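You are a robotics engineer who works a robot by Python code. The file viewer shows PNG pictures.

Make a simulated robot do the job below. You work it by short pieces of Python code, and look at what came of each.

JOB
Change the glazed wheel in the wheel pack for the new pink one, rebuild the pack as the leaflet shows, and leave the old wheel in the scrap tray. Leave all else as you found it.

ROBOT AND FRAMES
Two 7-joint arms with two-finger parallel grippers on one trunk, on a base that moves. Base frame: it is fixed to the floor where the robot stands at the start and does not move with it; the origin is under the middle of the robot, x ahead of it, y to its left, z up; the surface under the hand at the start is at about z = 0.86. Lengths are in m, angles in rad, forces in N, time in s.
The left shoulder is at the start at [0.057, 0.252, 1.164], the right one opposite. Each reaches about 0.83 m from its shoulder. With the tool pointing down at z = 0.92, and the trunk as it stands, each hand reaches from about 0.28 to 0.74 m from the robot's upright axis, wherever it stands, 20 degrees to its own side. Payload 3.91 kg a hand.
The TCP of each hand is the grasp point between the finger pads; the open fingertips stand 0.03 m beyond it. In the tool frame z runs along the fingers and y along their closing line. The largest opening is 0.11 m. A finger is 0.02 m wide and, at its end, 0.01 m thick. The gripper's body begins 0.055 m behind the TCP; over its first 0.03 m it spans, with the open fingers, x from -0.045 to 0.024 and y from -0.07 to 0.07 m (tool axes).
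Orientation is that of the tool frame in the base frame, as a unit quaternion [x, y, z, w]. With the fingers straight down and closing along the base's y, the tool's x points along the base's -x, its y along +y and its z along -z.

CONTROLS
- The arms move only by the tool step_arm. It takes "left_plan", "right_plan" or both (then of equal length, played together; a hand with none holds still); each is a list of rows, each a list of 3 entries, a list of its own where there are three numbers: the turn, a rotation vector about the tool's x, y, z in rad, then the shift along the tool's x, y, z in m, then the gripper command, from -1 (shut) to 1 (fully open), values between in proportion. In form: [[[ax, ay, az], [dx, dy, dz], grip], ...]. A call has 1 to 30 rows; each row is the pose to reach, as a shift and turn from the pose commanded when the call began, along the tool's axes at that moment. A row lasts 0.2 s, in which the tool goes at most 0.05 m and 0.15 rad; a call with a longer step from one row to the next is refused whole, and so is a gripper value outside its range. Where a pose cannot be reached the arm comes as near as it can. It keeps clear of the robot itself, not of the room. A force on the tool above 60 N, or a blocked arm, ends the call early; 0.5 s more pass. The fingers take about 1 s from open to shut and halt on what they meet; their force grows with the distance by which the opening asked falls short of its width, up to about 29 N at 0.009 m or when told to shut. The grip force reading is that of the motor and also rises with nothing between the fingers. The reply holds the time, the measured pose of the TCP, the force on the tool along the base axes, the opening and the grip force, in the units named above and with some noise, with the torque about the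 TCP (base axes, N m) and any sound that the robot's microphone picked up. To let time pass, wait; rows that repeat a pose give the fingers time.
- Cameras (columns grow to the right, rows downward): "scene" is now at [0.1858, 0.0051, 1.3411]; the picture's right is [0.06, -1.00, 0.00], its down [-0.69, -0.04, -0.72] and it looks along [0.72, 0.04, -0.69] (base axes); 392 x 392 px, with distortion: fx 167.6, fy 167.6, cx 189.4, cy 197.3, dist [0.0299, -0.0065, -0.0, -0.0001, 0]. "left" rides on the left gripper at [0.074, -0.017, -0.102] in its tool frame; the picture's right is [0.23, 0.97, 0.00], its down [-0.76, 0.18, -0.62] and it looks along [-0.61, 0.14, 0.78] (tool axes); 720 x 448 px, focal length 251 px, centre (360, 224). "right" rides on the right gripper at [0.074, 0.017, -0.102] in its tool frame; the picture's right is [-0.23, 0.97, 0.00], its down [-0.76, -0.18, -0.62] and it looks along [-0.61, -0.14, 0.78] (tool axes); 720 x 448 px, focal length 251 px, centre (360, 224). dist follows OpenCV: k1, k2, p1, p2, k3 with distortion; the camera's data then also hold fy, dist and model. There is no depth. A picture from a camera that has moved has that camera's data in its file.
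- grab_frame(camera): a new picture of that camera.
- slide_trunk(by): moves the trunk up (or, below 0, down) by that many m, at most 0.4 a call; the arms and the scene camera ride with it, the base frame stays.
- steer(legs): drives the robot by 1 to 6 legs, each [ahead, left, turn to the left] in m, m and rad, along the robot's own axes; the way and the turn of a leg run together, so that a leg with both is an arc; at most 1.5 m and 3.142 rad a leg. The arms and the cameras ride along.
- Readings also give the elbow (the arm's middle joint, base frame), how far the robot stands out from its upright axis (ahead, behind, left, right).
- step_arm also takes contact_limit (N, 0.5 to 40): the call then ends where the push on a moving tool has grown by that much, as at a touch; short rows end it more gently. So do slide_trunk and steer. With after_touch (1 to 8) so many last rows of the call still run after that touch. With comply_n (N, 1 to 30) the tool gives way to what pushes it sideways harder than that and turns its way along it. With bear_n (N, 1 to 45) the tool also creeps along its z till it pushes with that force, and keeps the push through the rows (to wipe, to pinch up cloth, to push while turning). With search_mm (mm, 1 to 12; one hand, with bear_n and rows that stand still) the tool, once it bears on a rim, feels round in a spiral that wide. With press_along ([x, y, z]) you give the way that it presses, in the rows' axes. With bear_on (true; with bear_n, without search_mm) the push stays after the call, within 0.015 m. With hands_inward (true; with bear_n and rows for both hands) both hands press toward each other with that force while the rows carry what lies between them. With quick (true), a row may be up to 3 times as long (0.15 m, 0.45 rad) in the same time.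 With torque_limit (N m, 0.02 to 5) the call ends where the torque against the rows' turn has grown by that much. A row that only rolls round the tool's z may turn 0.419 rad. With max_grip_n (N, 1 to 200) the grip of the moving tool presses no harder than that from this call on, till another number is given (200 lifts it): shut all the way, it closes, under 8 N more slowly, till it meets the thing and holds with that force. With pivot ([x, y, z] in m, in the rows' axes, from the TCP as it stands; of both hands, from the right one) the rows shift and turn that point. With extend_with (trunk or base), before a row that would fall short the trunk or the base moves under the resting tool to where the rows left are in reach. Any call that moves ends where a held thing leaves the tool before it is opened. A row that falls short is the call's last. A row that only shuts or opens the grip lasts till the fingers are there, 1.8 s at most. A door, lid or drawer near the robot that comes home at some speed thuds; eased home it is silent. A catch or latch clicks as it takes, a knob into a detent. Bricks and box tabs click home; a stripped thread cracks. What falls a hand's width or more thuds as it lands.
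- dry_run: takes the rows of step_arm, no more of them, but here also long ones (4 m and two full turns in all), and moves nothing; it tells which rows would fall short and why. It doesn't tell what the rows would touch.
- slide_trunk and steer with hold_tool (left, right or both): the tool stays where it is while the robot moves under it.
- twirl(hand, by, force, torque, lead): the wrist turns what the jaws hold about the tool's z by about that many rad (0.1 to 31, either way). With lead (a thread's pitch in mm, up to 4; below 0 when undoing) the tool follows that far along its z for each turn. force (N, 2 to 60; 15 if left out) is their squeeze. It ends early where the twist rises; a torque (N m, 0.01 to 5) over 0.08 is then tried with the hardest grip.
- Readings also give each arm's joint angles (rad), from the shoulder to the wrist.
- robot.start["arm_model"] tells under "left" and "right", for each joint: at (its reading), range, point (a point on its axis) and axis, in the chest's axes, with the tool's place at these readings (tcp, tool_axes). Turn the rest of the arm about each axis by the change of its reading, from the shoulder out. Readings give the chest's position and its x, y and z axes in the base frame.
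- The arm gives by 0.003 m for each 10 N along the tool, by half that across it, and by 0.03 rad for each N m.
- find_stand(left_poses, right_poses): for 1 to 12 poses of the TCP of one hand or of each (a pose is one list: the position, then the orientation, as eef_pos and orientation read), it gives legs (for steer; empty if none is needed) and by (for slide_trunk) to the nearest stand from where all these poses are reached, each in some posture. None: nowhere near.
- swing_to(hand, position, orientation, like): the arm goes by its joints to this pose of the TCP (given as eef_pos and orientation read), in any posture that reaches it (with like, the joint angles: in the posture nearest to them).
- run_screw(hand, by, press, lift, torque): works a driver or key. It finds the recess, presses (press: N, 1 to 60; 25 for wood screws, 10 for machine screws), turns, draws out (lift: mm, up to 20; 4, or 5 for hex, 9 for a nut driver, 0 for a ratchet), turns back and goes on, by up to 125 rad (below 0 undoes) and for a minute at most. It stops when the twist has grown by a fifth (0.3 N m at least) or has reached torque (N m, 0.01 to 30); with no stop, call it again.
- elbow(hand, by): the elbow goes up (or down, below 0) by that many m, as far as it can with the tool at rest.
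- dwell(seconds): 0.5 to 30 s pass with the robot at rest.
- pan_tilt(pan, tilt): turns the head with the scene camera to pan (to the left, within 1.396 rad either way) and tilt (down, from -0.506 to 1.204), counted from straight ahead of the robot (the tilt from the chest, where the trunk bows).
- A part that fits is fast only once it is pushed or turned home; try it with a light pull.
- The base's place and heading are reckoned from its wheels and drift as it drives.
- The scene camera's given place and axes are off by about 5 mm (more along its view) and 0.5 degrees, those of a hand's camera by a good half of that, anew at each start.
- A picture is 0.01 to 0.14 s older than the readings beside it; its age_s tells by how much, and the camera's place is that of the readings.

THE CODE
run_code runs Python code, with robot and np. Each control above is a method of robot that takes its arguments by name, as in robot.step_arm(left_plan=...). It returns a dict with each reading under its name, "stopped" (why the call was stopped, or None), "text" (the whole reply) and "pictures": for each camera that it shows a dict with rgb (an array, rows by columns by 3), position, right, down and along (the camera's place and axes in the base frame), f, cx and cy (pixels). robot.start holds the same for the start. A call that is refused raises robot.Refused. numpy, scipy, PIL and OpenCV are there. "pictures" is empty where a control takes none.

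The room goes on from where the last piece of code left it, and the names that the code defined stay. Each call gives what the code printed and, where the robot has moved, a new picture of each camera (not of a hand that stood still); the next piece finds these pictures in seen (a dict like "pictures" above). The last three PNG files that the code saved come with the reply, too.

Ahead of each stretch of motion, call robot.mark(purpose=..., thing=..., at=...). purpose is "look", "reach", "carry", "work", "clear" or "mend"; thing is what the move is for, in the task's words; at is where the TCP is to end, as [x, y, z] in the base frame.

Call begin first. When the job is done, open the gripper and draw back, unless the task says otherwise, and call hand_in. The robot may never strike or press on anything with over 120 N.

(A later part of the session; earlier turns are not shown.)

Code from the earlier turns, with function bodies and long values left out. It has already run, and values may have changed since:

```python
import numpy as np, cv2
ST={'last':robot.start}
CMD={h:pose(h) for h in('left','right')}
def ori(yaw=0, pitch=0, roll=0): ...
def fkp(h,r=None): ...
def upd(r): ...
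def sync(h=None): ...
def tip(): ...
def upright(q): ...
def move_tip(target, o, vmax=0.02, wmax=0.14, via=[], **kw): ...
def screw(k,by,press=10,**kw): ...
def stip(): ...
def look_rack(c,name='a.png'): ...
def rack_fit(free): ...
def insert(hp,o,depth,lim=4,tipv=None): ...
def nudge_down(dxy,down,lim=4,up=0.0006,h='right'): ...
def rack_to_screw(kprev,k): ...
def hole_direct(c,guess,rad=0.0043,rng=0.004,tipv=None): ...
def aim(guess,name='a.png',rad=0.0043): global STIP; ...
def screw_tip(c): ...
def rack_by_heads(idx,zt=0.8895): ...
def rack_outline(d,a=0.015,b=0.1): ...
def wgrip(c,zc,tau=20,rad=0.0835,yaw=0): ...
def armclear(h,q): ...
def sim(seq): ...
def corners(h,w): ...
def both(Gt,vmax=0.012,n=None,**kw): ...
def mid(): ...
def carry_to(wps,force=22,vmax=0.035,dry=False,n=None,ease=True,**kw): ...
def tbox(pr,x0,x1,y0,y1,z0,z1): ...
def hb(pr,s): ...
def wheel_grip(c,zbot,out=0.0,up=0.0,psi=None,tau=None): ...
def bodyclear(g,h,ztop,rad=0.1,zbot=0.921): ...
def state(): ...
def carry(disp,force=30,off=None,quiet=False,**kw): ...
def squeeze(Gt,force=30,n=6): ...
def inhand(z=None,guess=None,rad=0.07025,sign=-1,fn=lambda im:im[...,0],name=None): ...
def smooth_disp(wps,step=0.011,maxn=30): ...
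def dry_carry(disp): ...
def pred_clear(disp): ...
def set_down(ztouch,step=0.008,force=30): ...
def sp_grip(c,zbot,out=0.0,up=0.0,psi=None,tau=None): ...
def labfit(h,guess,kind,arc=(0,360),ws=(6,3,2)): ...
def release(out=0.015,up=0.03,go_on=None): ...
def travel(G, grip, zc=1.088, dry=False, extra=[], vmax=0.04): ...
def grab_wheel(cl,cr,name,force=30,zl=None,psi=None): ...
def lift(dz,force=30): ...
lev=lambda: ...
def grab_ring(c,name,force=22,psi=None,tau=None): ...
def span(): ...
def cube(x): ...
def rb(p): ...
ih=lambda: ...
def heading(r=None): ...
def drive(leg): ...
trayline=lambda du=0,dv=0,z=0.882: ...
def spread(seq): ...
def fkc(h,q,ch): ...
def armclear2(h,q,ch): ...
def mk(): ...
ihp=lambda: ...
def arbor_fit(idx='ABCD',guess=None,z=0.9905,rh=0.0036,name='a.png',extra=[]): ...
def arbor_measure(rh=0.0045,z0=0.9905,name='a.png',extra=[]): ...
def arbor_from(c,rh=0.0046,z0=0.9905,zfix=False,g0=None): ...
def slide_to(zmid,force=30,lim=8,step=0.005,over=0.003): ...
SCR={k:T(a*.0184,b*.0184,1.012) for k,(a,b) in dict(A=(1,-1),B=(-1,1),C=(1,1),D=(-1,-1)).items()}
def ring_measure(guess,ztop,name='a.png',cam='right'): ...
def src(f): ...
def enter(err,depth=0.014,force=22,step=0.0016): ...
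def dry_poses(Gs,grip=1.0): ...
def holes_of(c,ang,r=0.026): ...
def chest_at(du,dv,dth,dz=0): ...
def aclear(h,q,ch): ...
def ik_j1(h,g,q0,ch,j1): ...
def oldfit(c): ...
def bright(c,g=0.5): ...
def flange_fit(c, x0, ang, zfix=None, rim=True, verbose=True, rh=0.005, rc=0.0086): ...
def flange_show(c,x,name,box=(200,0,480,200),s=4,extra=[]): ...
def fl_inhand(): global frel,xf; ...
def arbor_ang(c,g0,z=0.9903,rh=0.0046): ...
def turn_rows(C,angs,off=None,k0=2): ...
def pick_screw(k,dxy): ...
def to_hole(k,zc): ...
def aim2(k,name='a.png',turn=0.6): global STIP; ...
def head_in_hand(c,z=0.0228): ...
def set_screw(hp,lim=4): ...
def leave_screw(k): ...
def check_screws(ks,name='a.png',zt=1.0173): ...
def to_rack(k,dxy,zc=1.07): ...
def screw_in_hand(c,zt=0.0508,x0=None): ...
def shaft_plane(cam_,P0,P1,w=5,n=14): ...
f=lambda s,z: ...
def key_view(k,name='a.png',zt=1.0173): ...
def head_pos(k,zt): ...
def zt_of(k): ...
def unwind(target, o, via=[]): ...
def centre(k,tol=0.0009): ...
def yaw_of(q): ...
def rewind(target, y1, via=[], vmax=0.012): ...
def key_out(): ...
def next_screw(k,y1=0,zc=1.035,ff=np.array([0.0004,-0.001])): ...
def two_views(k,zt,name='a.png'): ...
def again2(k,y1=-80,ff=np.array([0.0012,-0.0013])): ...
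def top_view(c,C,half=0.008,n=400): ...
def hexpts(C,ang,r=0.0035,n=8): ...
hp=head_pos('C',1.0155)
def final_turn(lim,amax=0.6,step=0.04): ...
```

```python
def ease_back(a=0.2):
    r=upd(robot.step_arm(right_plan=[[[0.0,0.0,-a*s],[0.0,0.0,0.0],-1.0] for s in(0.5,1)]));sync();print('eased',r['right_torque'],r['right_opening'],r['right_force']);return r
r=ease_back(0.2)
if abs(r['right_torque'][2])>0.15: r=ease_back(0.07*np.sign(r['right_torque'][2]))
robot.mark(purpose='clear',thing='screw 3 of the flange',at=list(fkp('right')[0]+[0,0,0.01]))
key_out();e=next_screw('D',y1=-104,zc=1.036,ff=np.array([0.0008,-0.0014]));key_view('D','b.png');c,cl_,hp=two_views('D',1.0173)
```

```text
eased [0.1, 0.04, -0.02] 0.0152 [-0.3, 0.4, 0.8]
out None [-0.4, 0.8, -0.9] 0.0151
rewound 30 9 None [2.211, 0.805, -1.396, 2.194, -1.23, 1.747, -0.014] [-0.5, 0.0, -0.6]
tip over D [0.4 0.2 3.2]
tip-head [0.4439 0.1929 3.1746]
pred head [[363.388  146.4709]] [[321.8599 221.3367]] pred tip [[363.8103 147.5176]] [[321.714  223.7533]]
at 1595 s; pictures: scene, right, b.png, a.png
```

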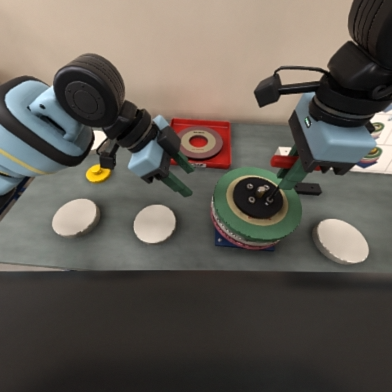

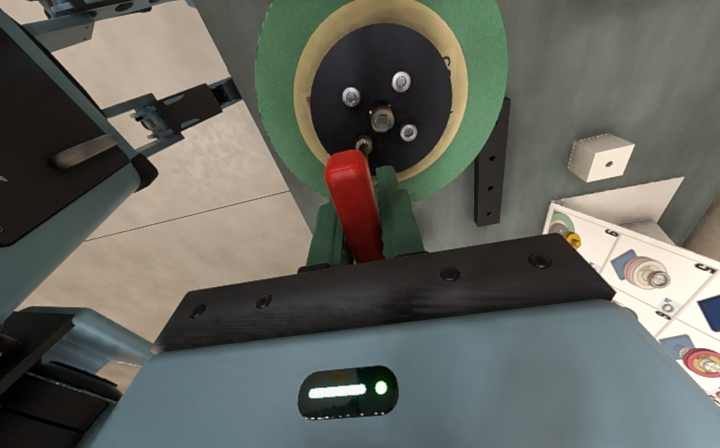

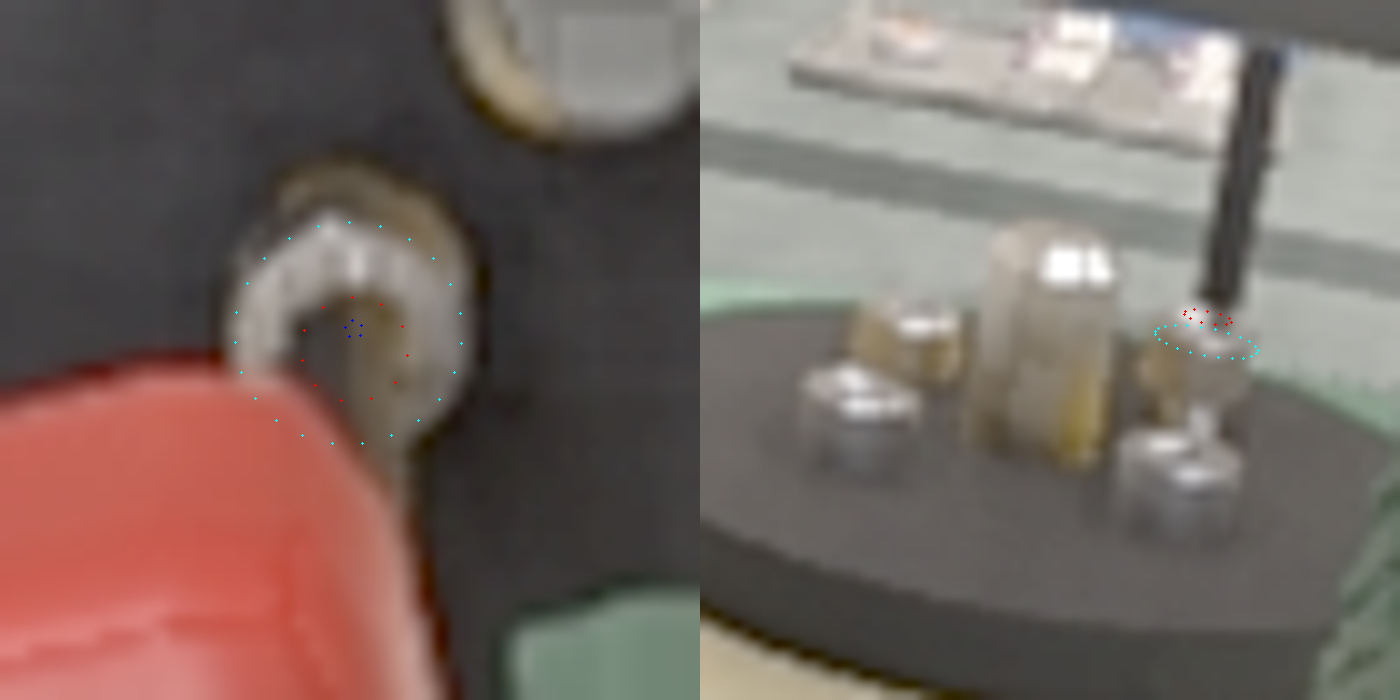

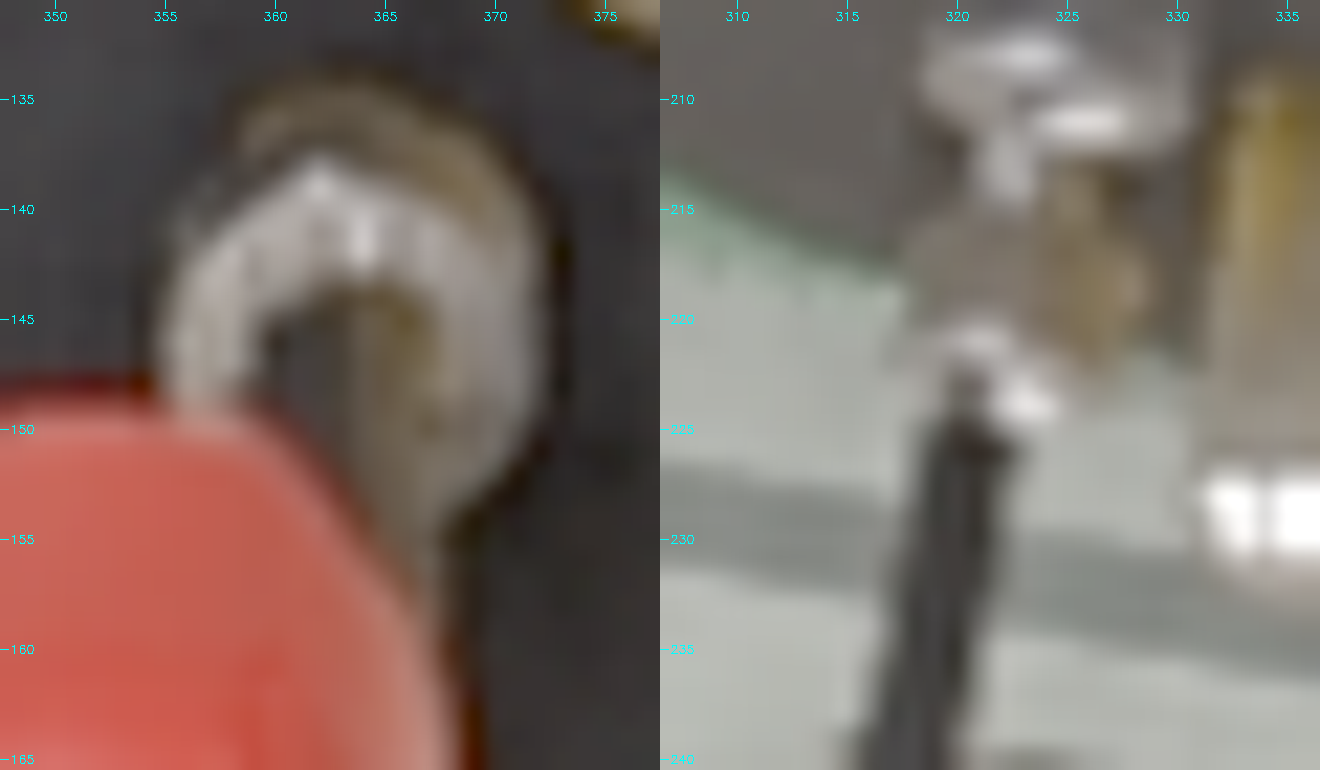

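```python
TIP=np.array([-0.0001,-0.0006,0.0896])
r=move_tip(head_pos('D',1.0173)+[0,0,0.0055],upright(CMD['right'][1]),quiet=True);e=centre('D',0.001)
r=screw('D',40);print(yaw_of(fkp('right')[1]))
key_view('D','b.png',zt=zt_of('D'))
```

```text
tip over D [-0.1  0.5  5.7]
{'stopped': 'the bit has found no recess', 't': 1659.0, 'turned': 0.0} -0.162 [0.6, 0.1, 1.0] 0.0151
D turned 0.0 tip [ 0.0032 -0.0017  0.0065]
-92.11949489808889
tip-head [ 2.9237 -1.316   0.4022]
at 1659 s; pictures: scene, right, b.png
```

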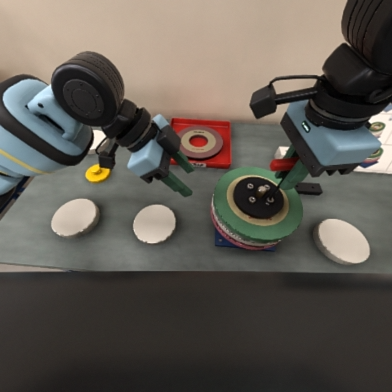

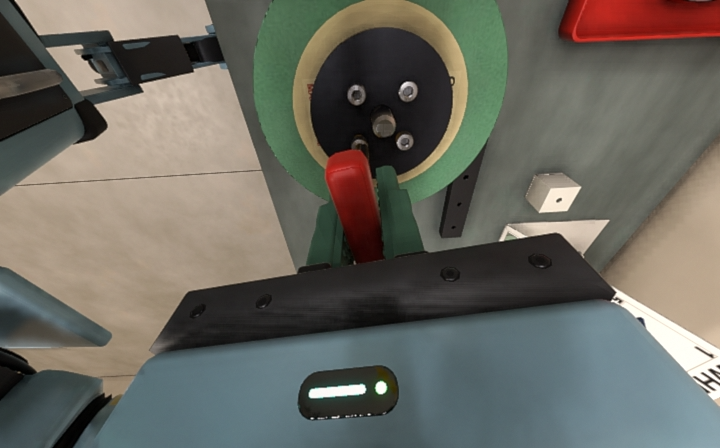

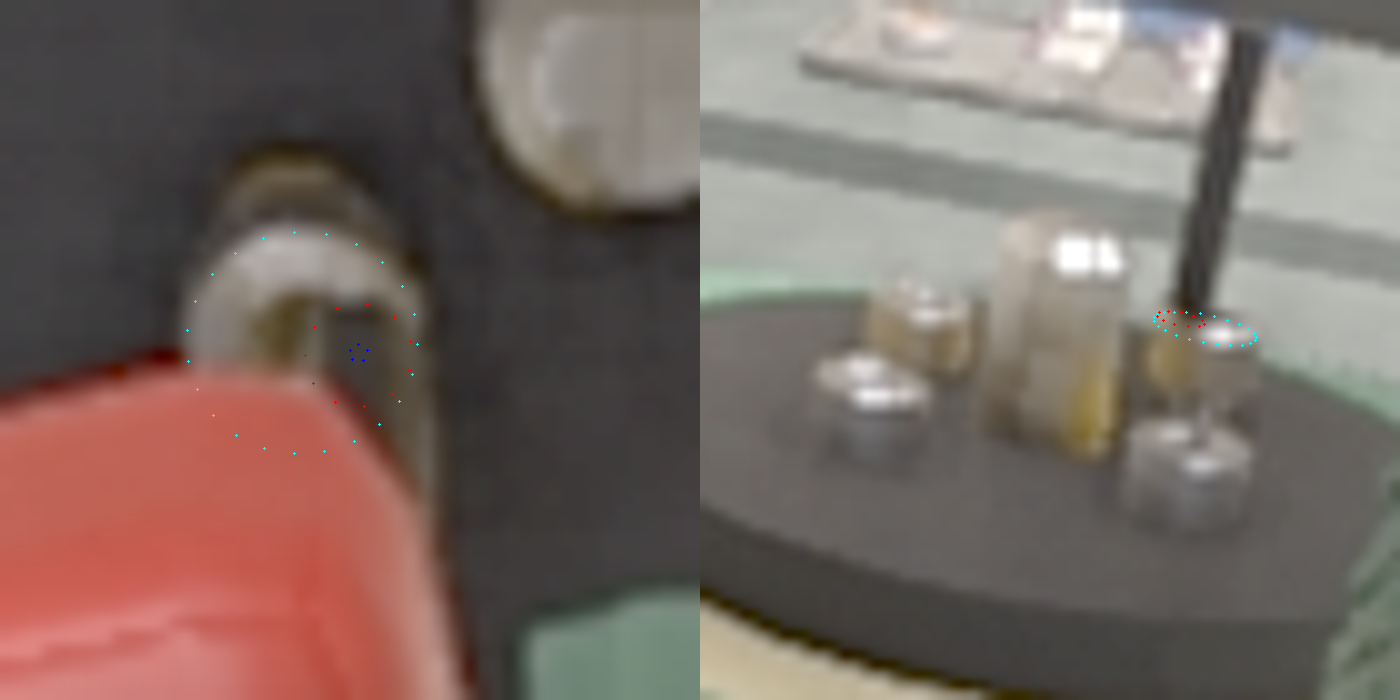

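```python
robot.mark(purpose='mend',thing='screw 4 of the flange',at=list(np.r_[SCR['D'][:2],1.109]))
r=rewind(np.r_[SCR['D'][:2]+[0.0008,-0.0008],1.0173+0.0035],30,via=[np.r_[tip()[:2],1.0215]],vmax=0.006)
print(r["right joints allow a turn about the tool's z of"])
key_view('D','b.png');c,cl_,hp=two_views('D',1.0173)
```

```text
rewound 122 8 None [2.18, 0.799, -1.332, 2.192, -1.232, 1.791, -2.34] [-0.4, -0.2, -0.4]
[5.585, -0.698]
tip-head [-0.1679 -3.1645  2.7921]
pred head [[366.7963 147.8476]] [[322.799  221.1326]] pred tip [[363.1248 147.9268]] [[322.6541 224.0492]]
at 1661 s; pictures: scene, right, b.png, a.png
```

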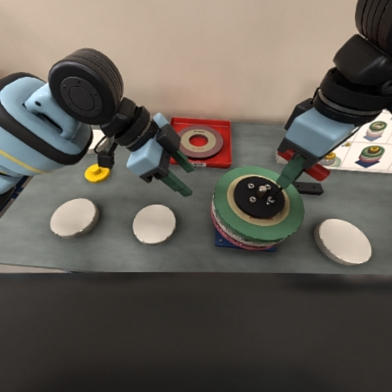

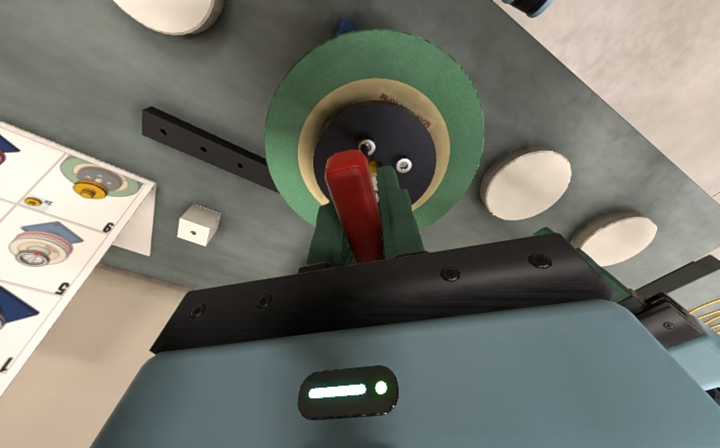

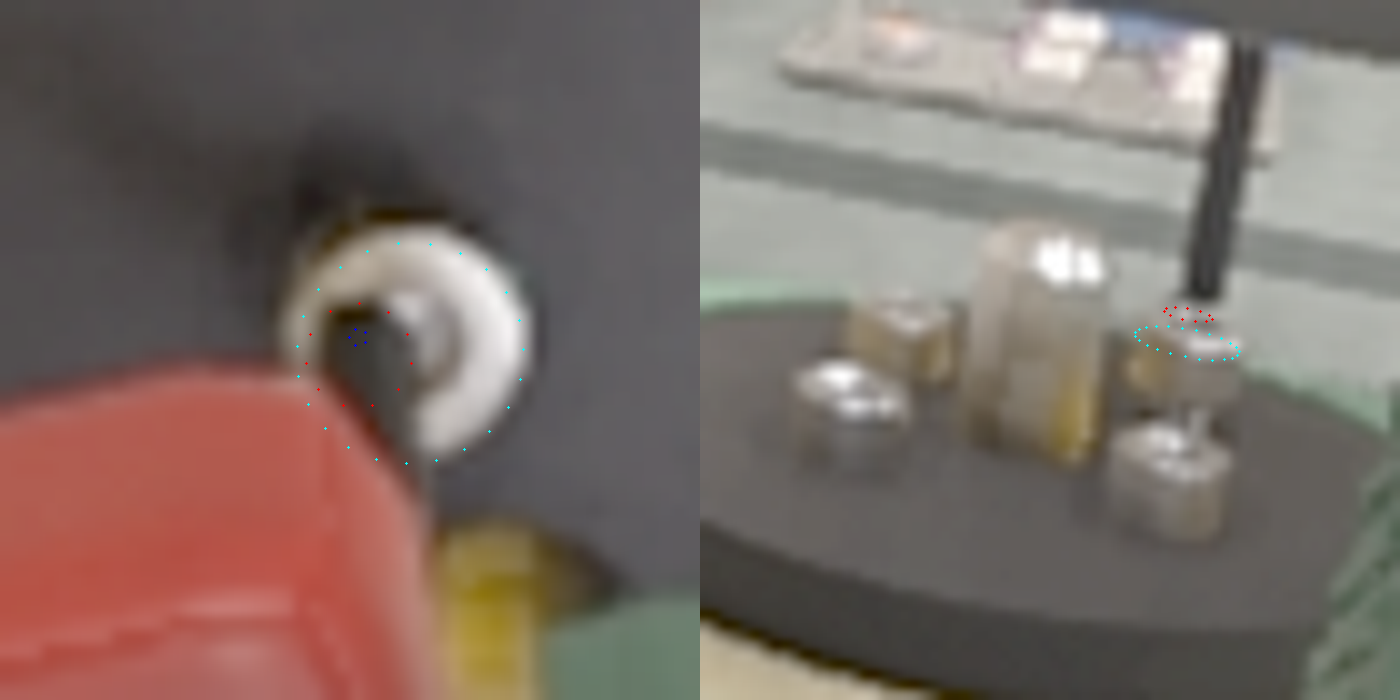

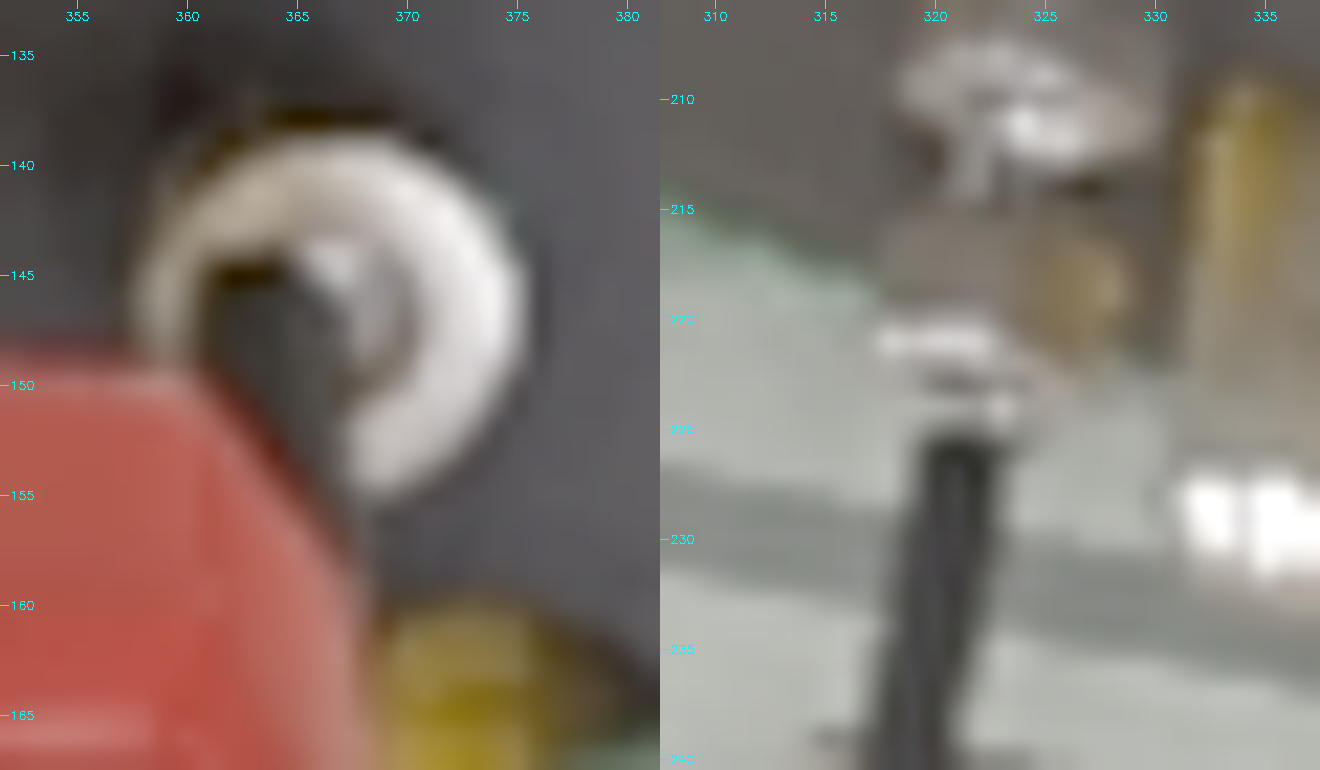

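```python
TIP=np.array([-0.0001,-0.0002,0.0896]);PIV=TIP-np.array([-0.0012,0.0009,0])
p,q=CMD['right'];t_=tip()+q.apply([-0.0004,0.0024,0]);t_[2]=1.0173+0.0012
r=move_tip(t_,upright(q),quiet=True);key_view('D','b.png');c,cl_,hp=two_views('D',1.0173)
```

```text
tip-head [-0.3719 -1.0125  1.8558]
pred head [[364.6656 147.7113]] [[323.3192 221.4847]] pred tip [[363.6188 147.814 ]] [[322.884  223.0976]]
at 1662 s; pictures: scene, b.png, a.png
```

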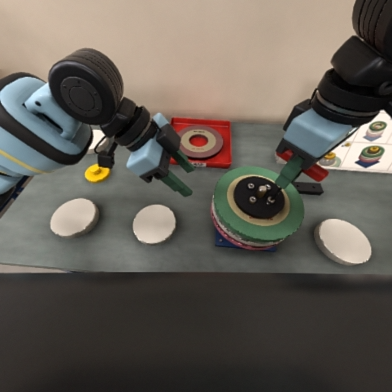

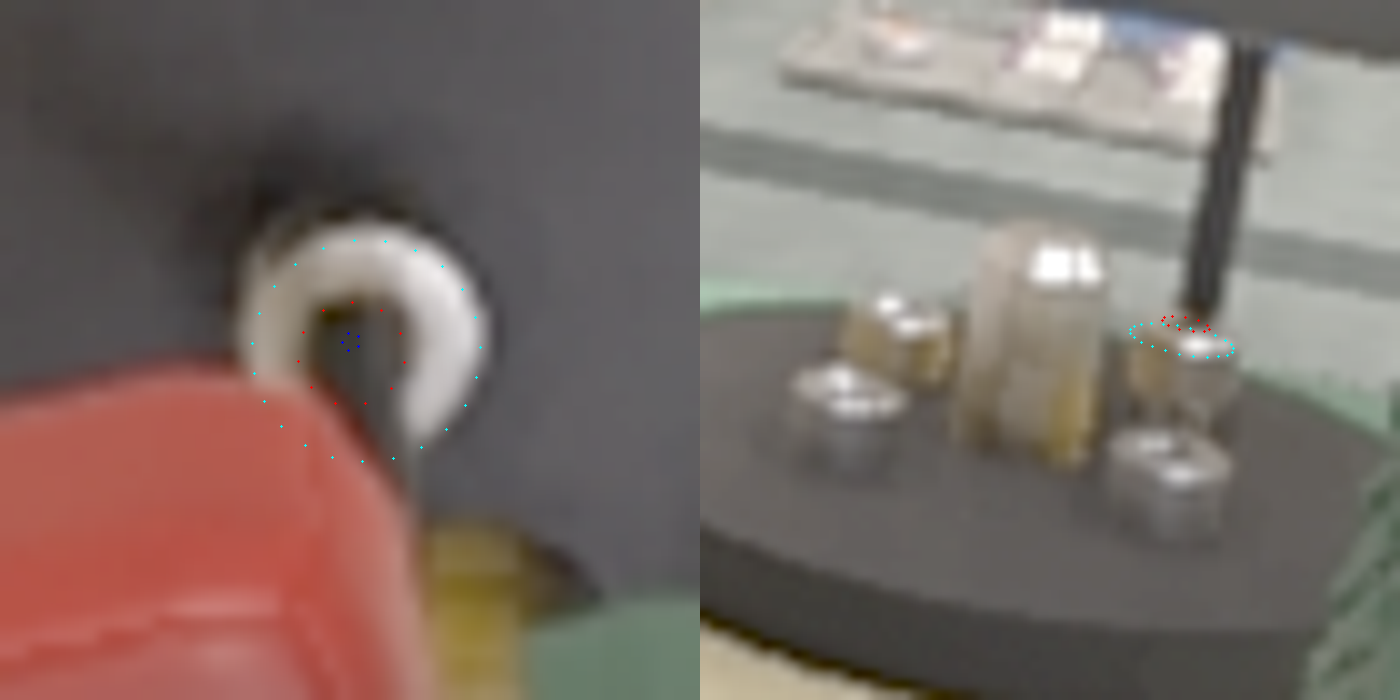

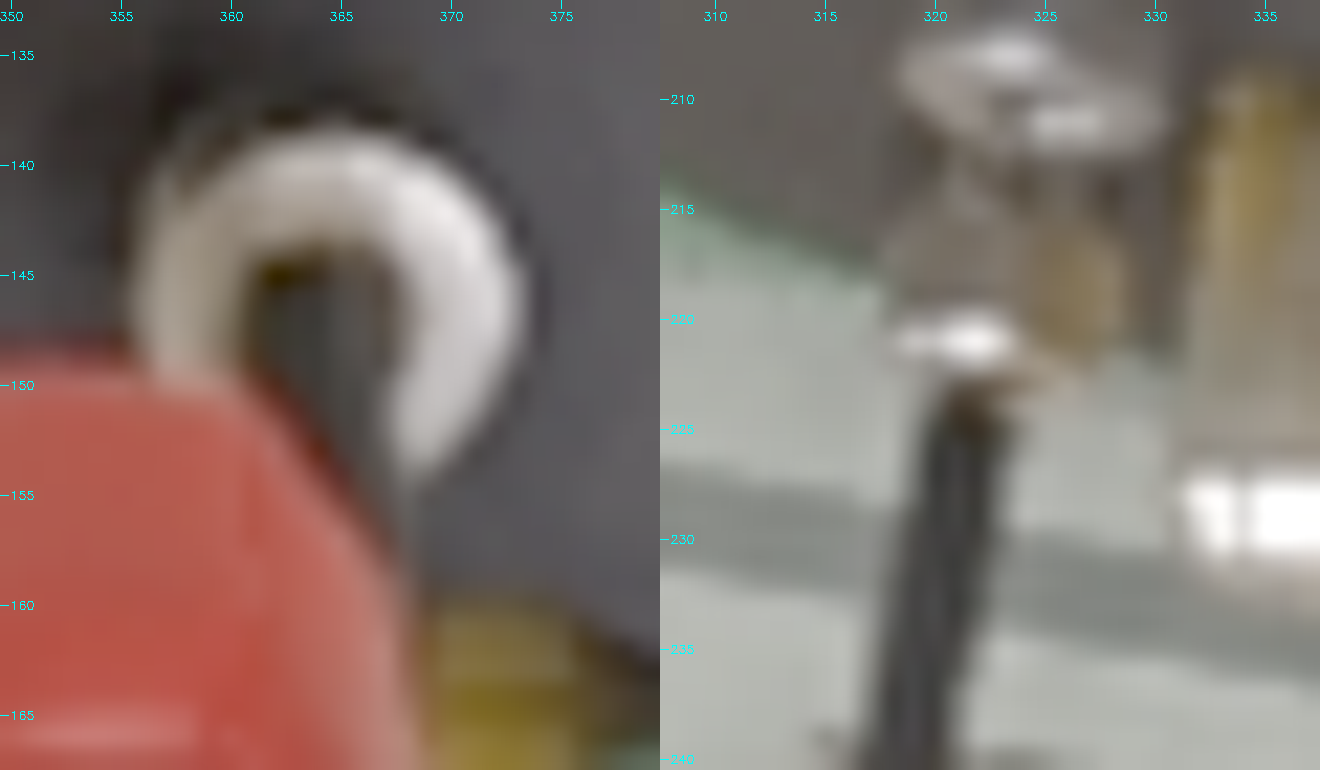

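```python
def stroke(angs,shift=(0,0),press=8,**kw):
    z0=tip()[2];y0=yaw_of(fkp('right')[1])
    rows=[[[0.0,0.0,float(a)],[float(shift[0]),float(shift[1]),0.0],-1.0] for a in angs]
    r=upd(robot.step_arm(right_plan=rows,pivot=[float(x) for x in PIV],bear_n=press,**kw));sync();p,q=fkp('right')
    print('t',r['t'],r['stopped'],r.get('heard'),'yaw',round(y0,1),round(yaw_of(q),1),'tip z',round(z0,4),tip()[2].round(4),'F tool',q.inv().apply(r['right_force']).round(1),'T',r['right_torque'],r['right_opening']);return r
robot.mark(purpose='work',thing='screw 4 of the flange',at=list(np.r_[SCR['D'][:2],1.103]))
PS=CMD['right'][0]+CMD['right'][1].apply(PIV+[0,0.0005,0]);YS=yaw_of(CMD['right'][1])
r=stroke(np.r_[0,np.arange(1,30)*0.146],(0,0.0005))
key_view('D','b.png',zt=1.0165);c,cl_,hp=two_views('D',1.0165)
```

```text
t 1668.1 None None yaw 30.0 147.7 tip z 1.0194 1.0114 F tool [-1.1 -1.7 -8.2] T [0.19, 0.01, 0.05] 0.0151
tip-head [-0.6196 -0.4106 -4.4762]
pred head [[362.7224 149.839 ]] [[321.8176 220.5462]] pred tip [[363.6188 147.814 ]] [[322.0468 217.1961]]
at 1668 s; pictures: scene, right, b.png, a.png
```

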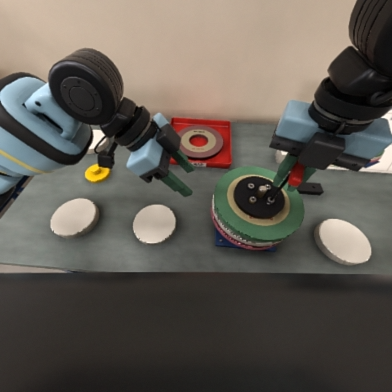

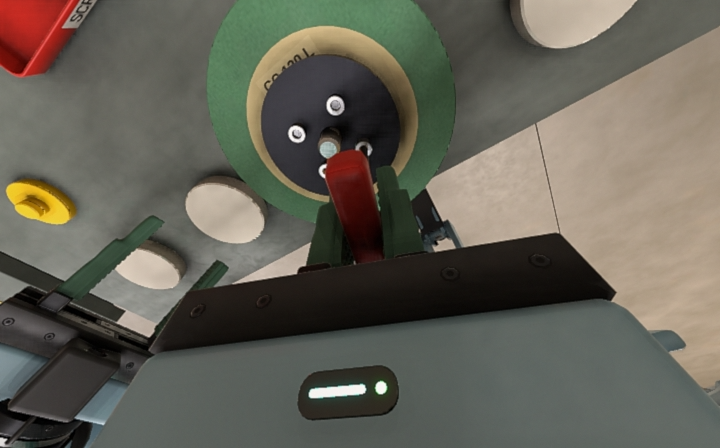

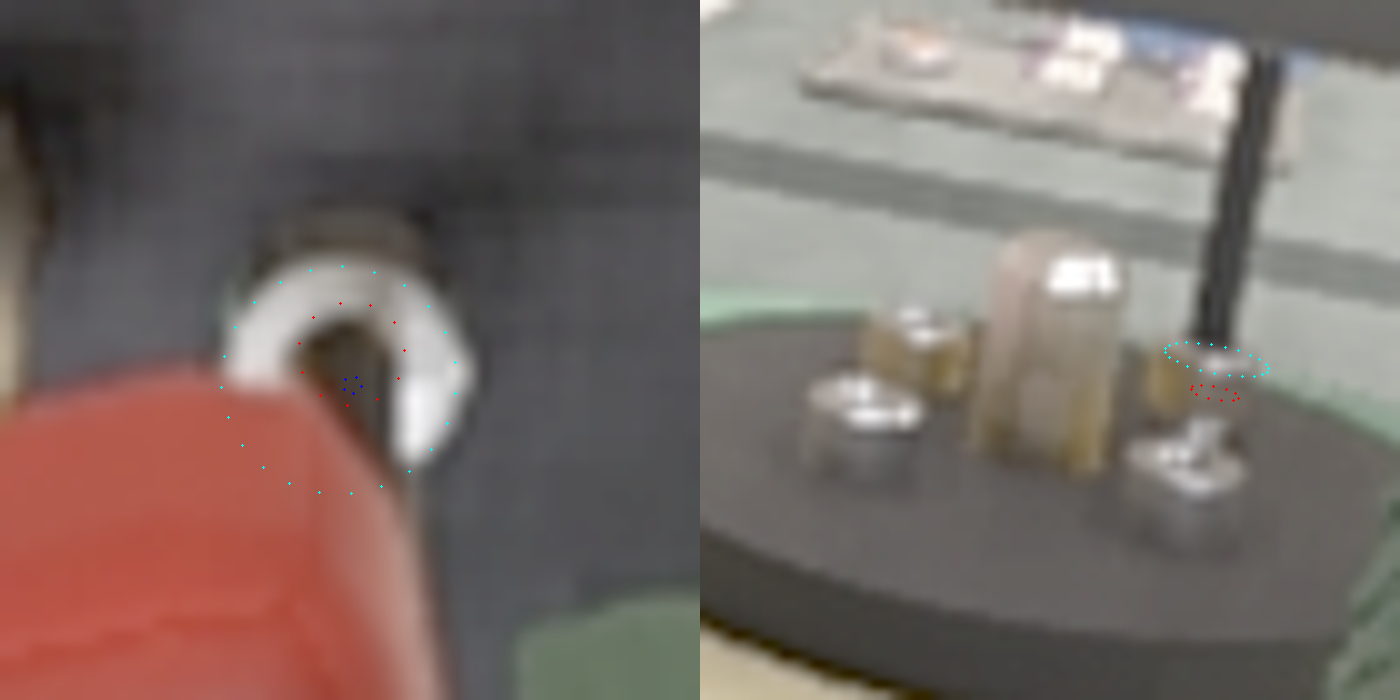

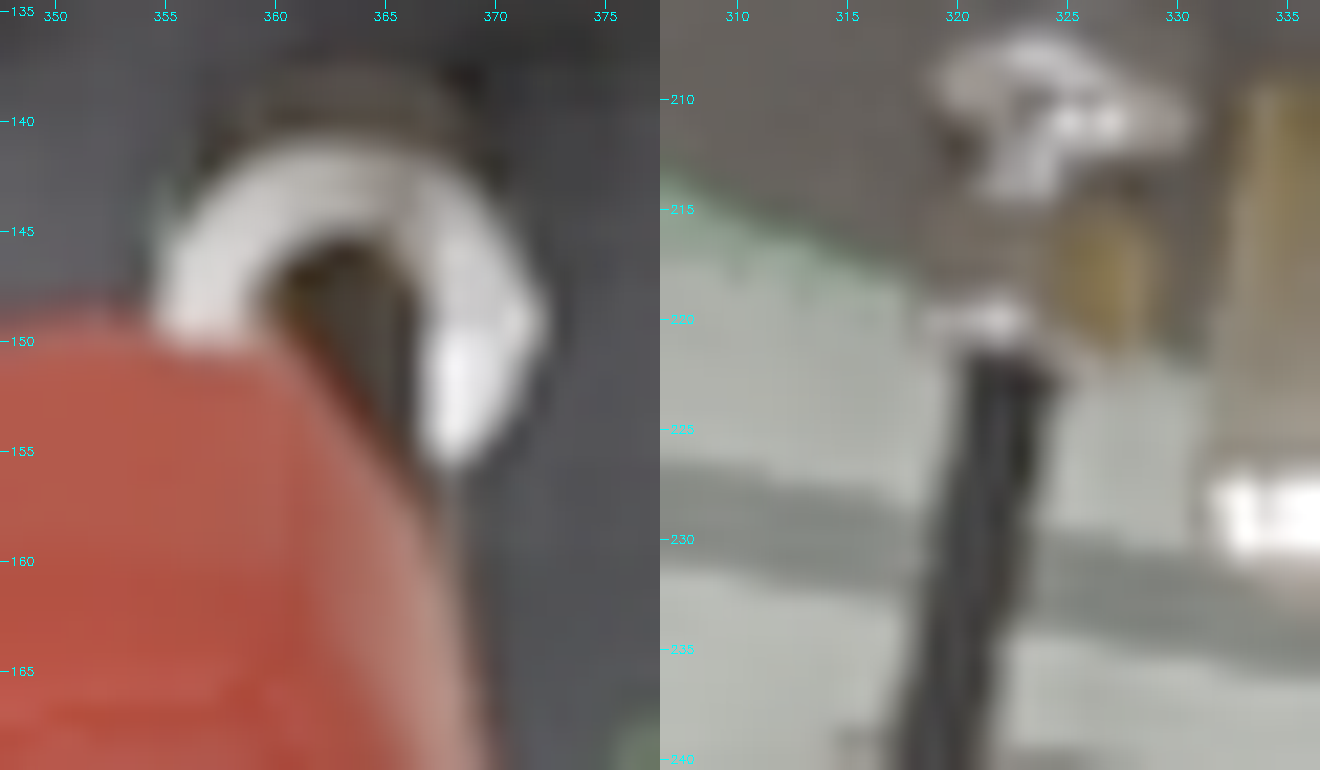

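```python
def ratchet_back(A=4.26,depth=0.0047):
    L=depth+0.0024+0.0015;n=int(np.ceil(A/0.41));c_,s_=np.cos(-A),np.sin(-A);sx=PIV[0]-(c_*PIV[0]-s_*PIV[1]);sy=PIV[1]-(s_*PIV[0]+c_*PIV[1])
    rows=[[[0,0,0.0],[0,0,-L*0.55],-1.0],[[0,0,0.0],[0,0,-L],-1.0]]+[[[0,0,float(-A*(i+1)/n)],[0,0,-L],-1.0] for i in range(n)]+[[[0,0,float(-A)],[float(sx),float(sy),-L+0.0008],-1.0]]
    r=upd(robot.step_arm(right_plan=rows));sync();p,q=fkp('right');print('  back',r['stopped'],'yaw',round(yaw_of(q),1),'tip z',tip()[2].round(4),'F',r['right_force']);return r
ANG=np.r_[0,0.11+np.arange(29)*0.1482]
r=ratchet_back(4.27);key_view('D','b.png',zt=1.016);c,cl_,hp=two_views('D',1.016)
```

```text
back None yaw 32.0 tip z 1.0175 F [0.3, 0.4, -0.2]
tip-head [-1.7761 -0.6206  1.0055]
pred head [[363.6047 149.6148]] [[324.1928 220.779 ]] pred tip [[363.6188 147.814 ]] [[322.7261 221.5048]]
at 1671 s; pictures: scene, right, b.png, a.png
```

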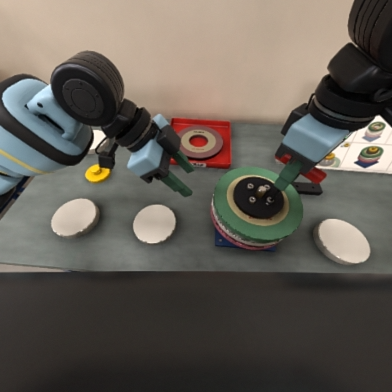

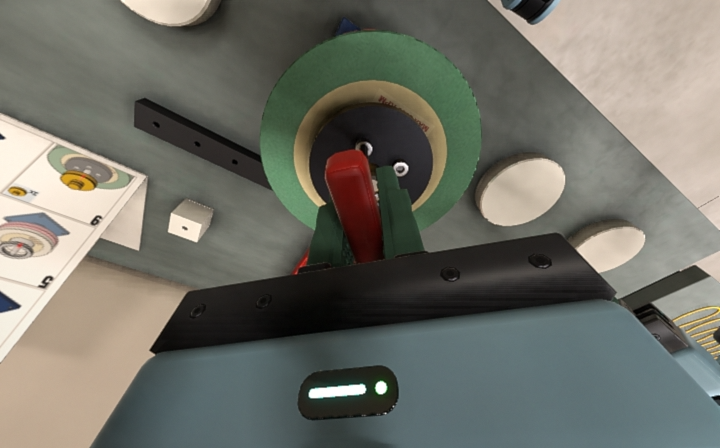

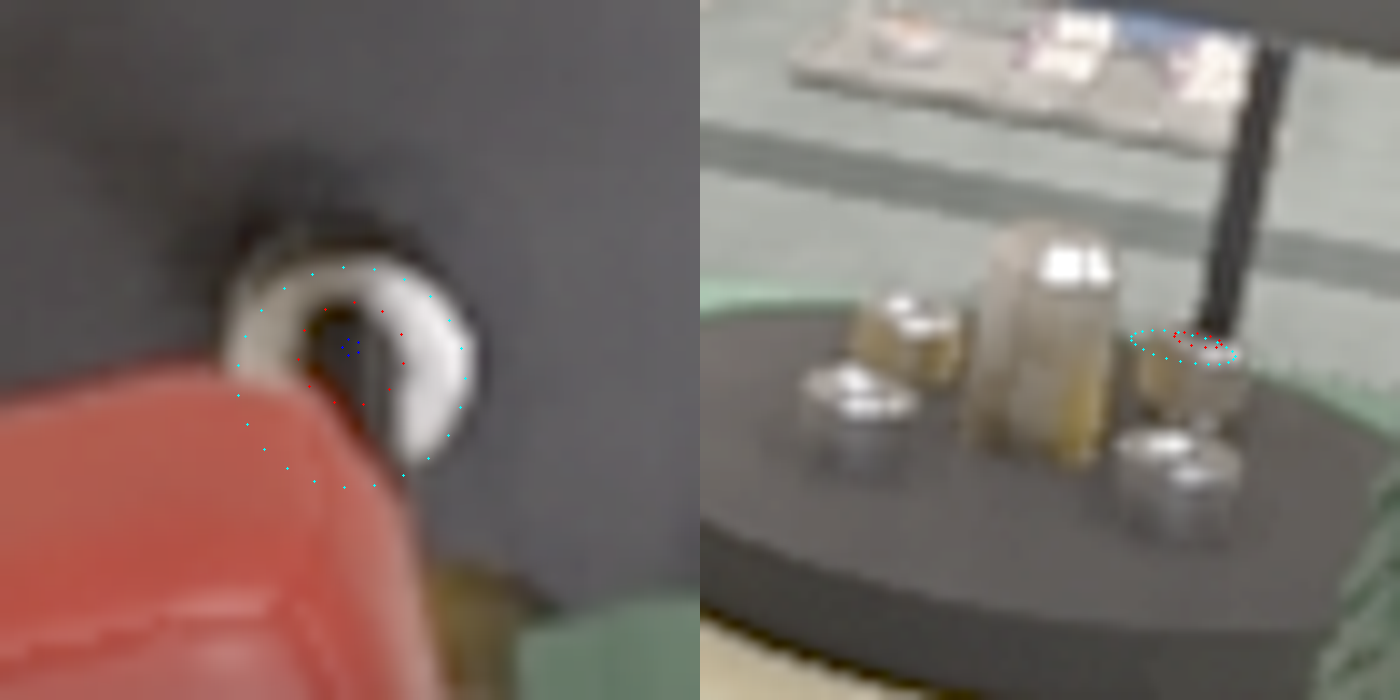

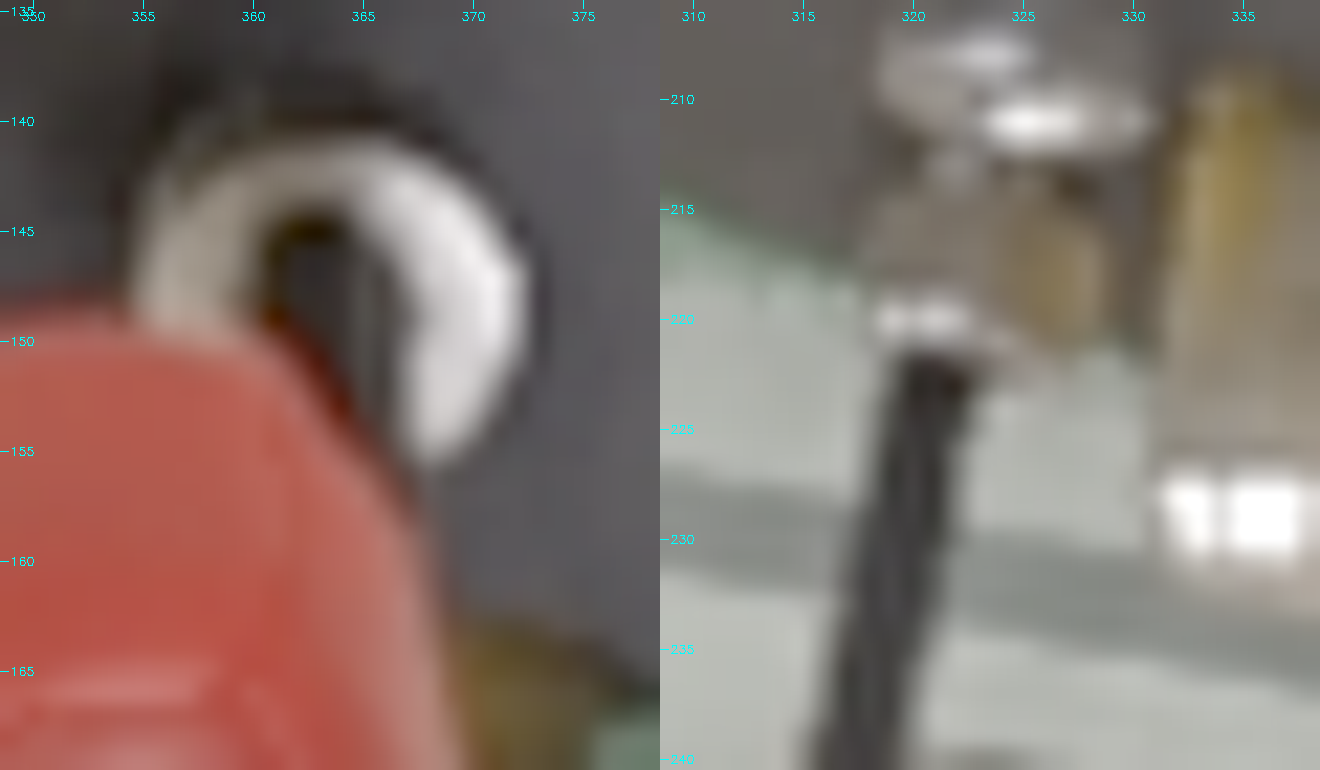

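```python
ZH=1.0163
def cycle(k):
    global ZH
    hp=head_pos(k,ZH);p,q=fkp('right');e=q.inv().apply(tip()-hp);print('e tool',(e*1000).round(1))
    assert np.linalg.norm(e[:2])<0.003
    r=stroke(ANG,(-e[0]*0.9,-e[1]*0.9),torque_limit=0.3);ZH=max(1.012,ZH-0.00083)
    dep=head_pos(k,ZH)[2]-tip()[2];print('  depth',round(dep*1000,1));return r,dep
for i in range(3):
    r,dep=cycle('D')
    if r['stopped'] or dep<0.003: break
    ratchet_back(4.26)
key_view('D','b.png',zt=ZH);c,cl_,hp=two_views('D',ZH)
```

```text
e tool [ 1.8  0.4 -0.7]
t 1677.7 None None yaw 32.0 148.3 tip z 1.0175 1.0161 F tool [-1.8 -0.6 -7.2] T [0.11, 0.15, 0.02] 0.0151
  depth 0.3
tip-head [-0.6    -0.6783 -0.3752]
pred head [[362.4756 148.0139]] [[322.4459 220.2713]] pred tip [[363.6188 147.814 ]] [[322.1052 220.1628]]
at 1678 s; pictures: scene, right, b.png, a.png
```

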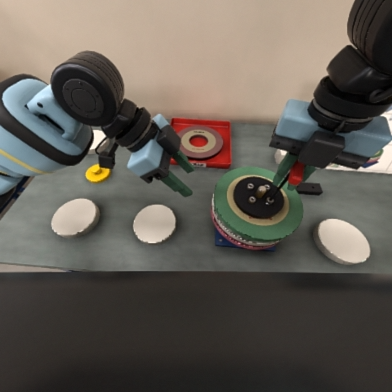

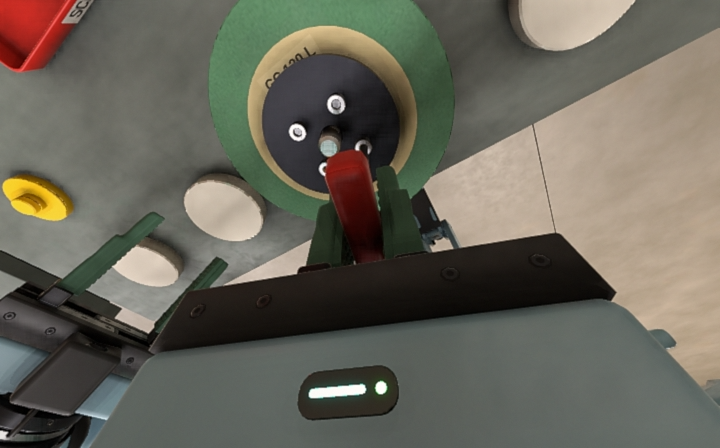

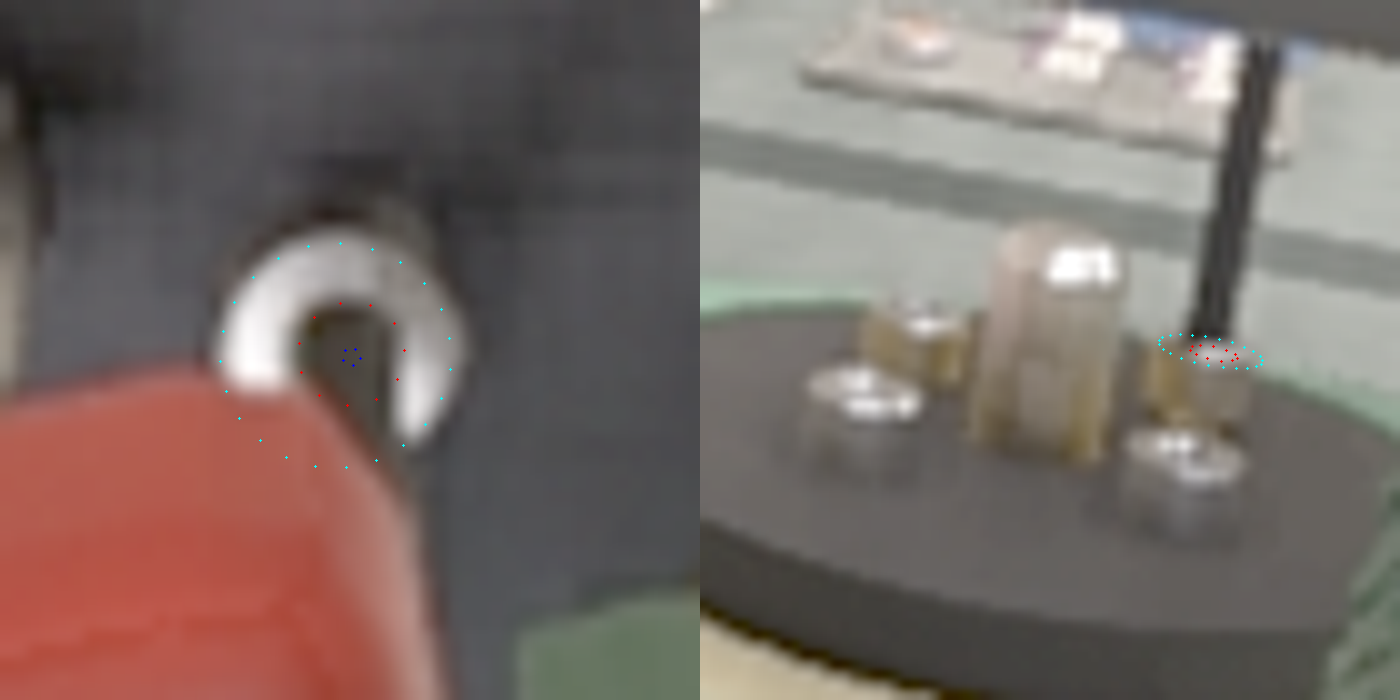

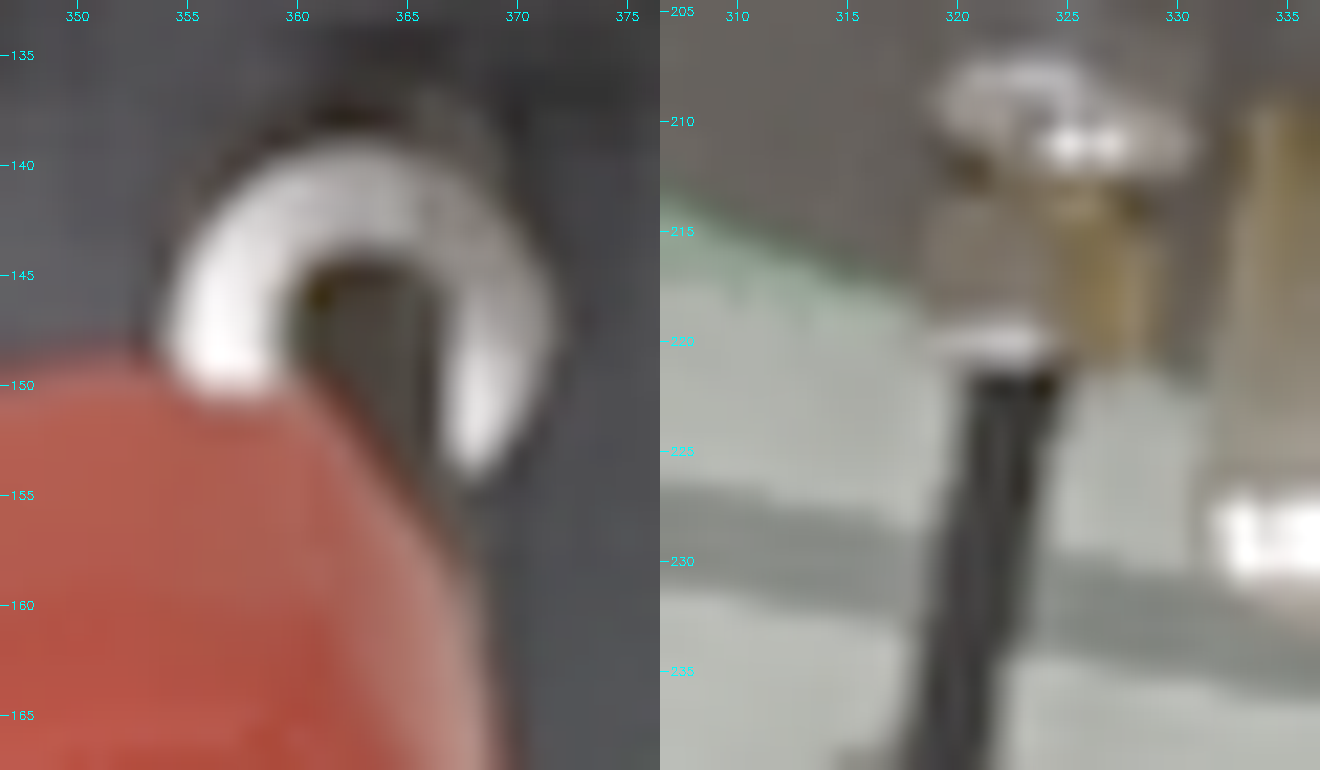

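```python
print(ST['last']["right joints allow a turn about the tool's z of"])
r=stroke(np.r_[0,0,np.arange(1,15)*0.075],(-0.0006,-0.0009),press=10,torque_limit=0.3)
key_view('D','b.png',zt=ZH);c,cl_,hp=two_views('D',ZH)
```

```text
[1.222, -4.887]
t 1681.4 None None yaw 148.3 87.9 tip z 1.0161 1.0157 F tool [ 2.  -0.1 -8.4] T [-0.17, 0.02, -0.04] 0.0151
tip-head [-0.1473  0.08   -0.7764]
pred head [[363.4167 148.1436]] [[323.7399 220.4539]] pred tip [[363.6188 147.814 ]] [[323.7277 219.8276]]
at 1681 s; pictures: scene, right, b.png, a.png
```

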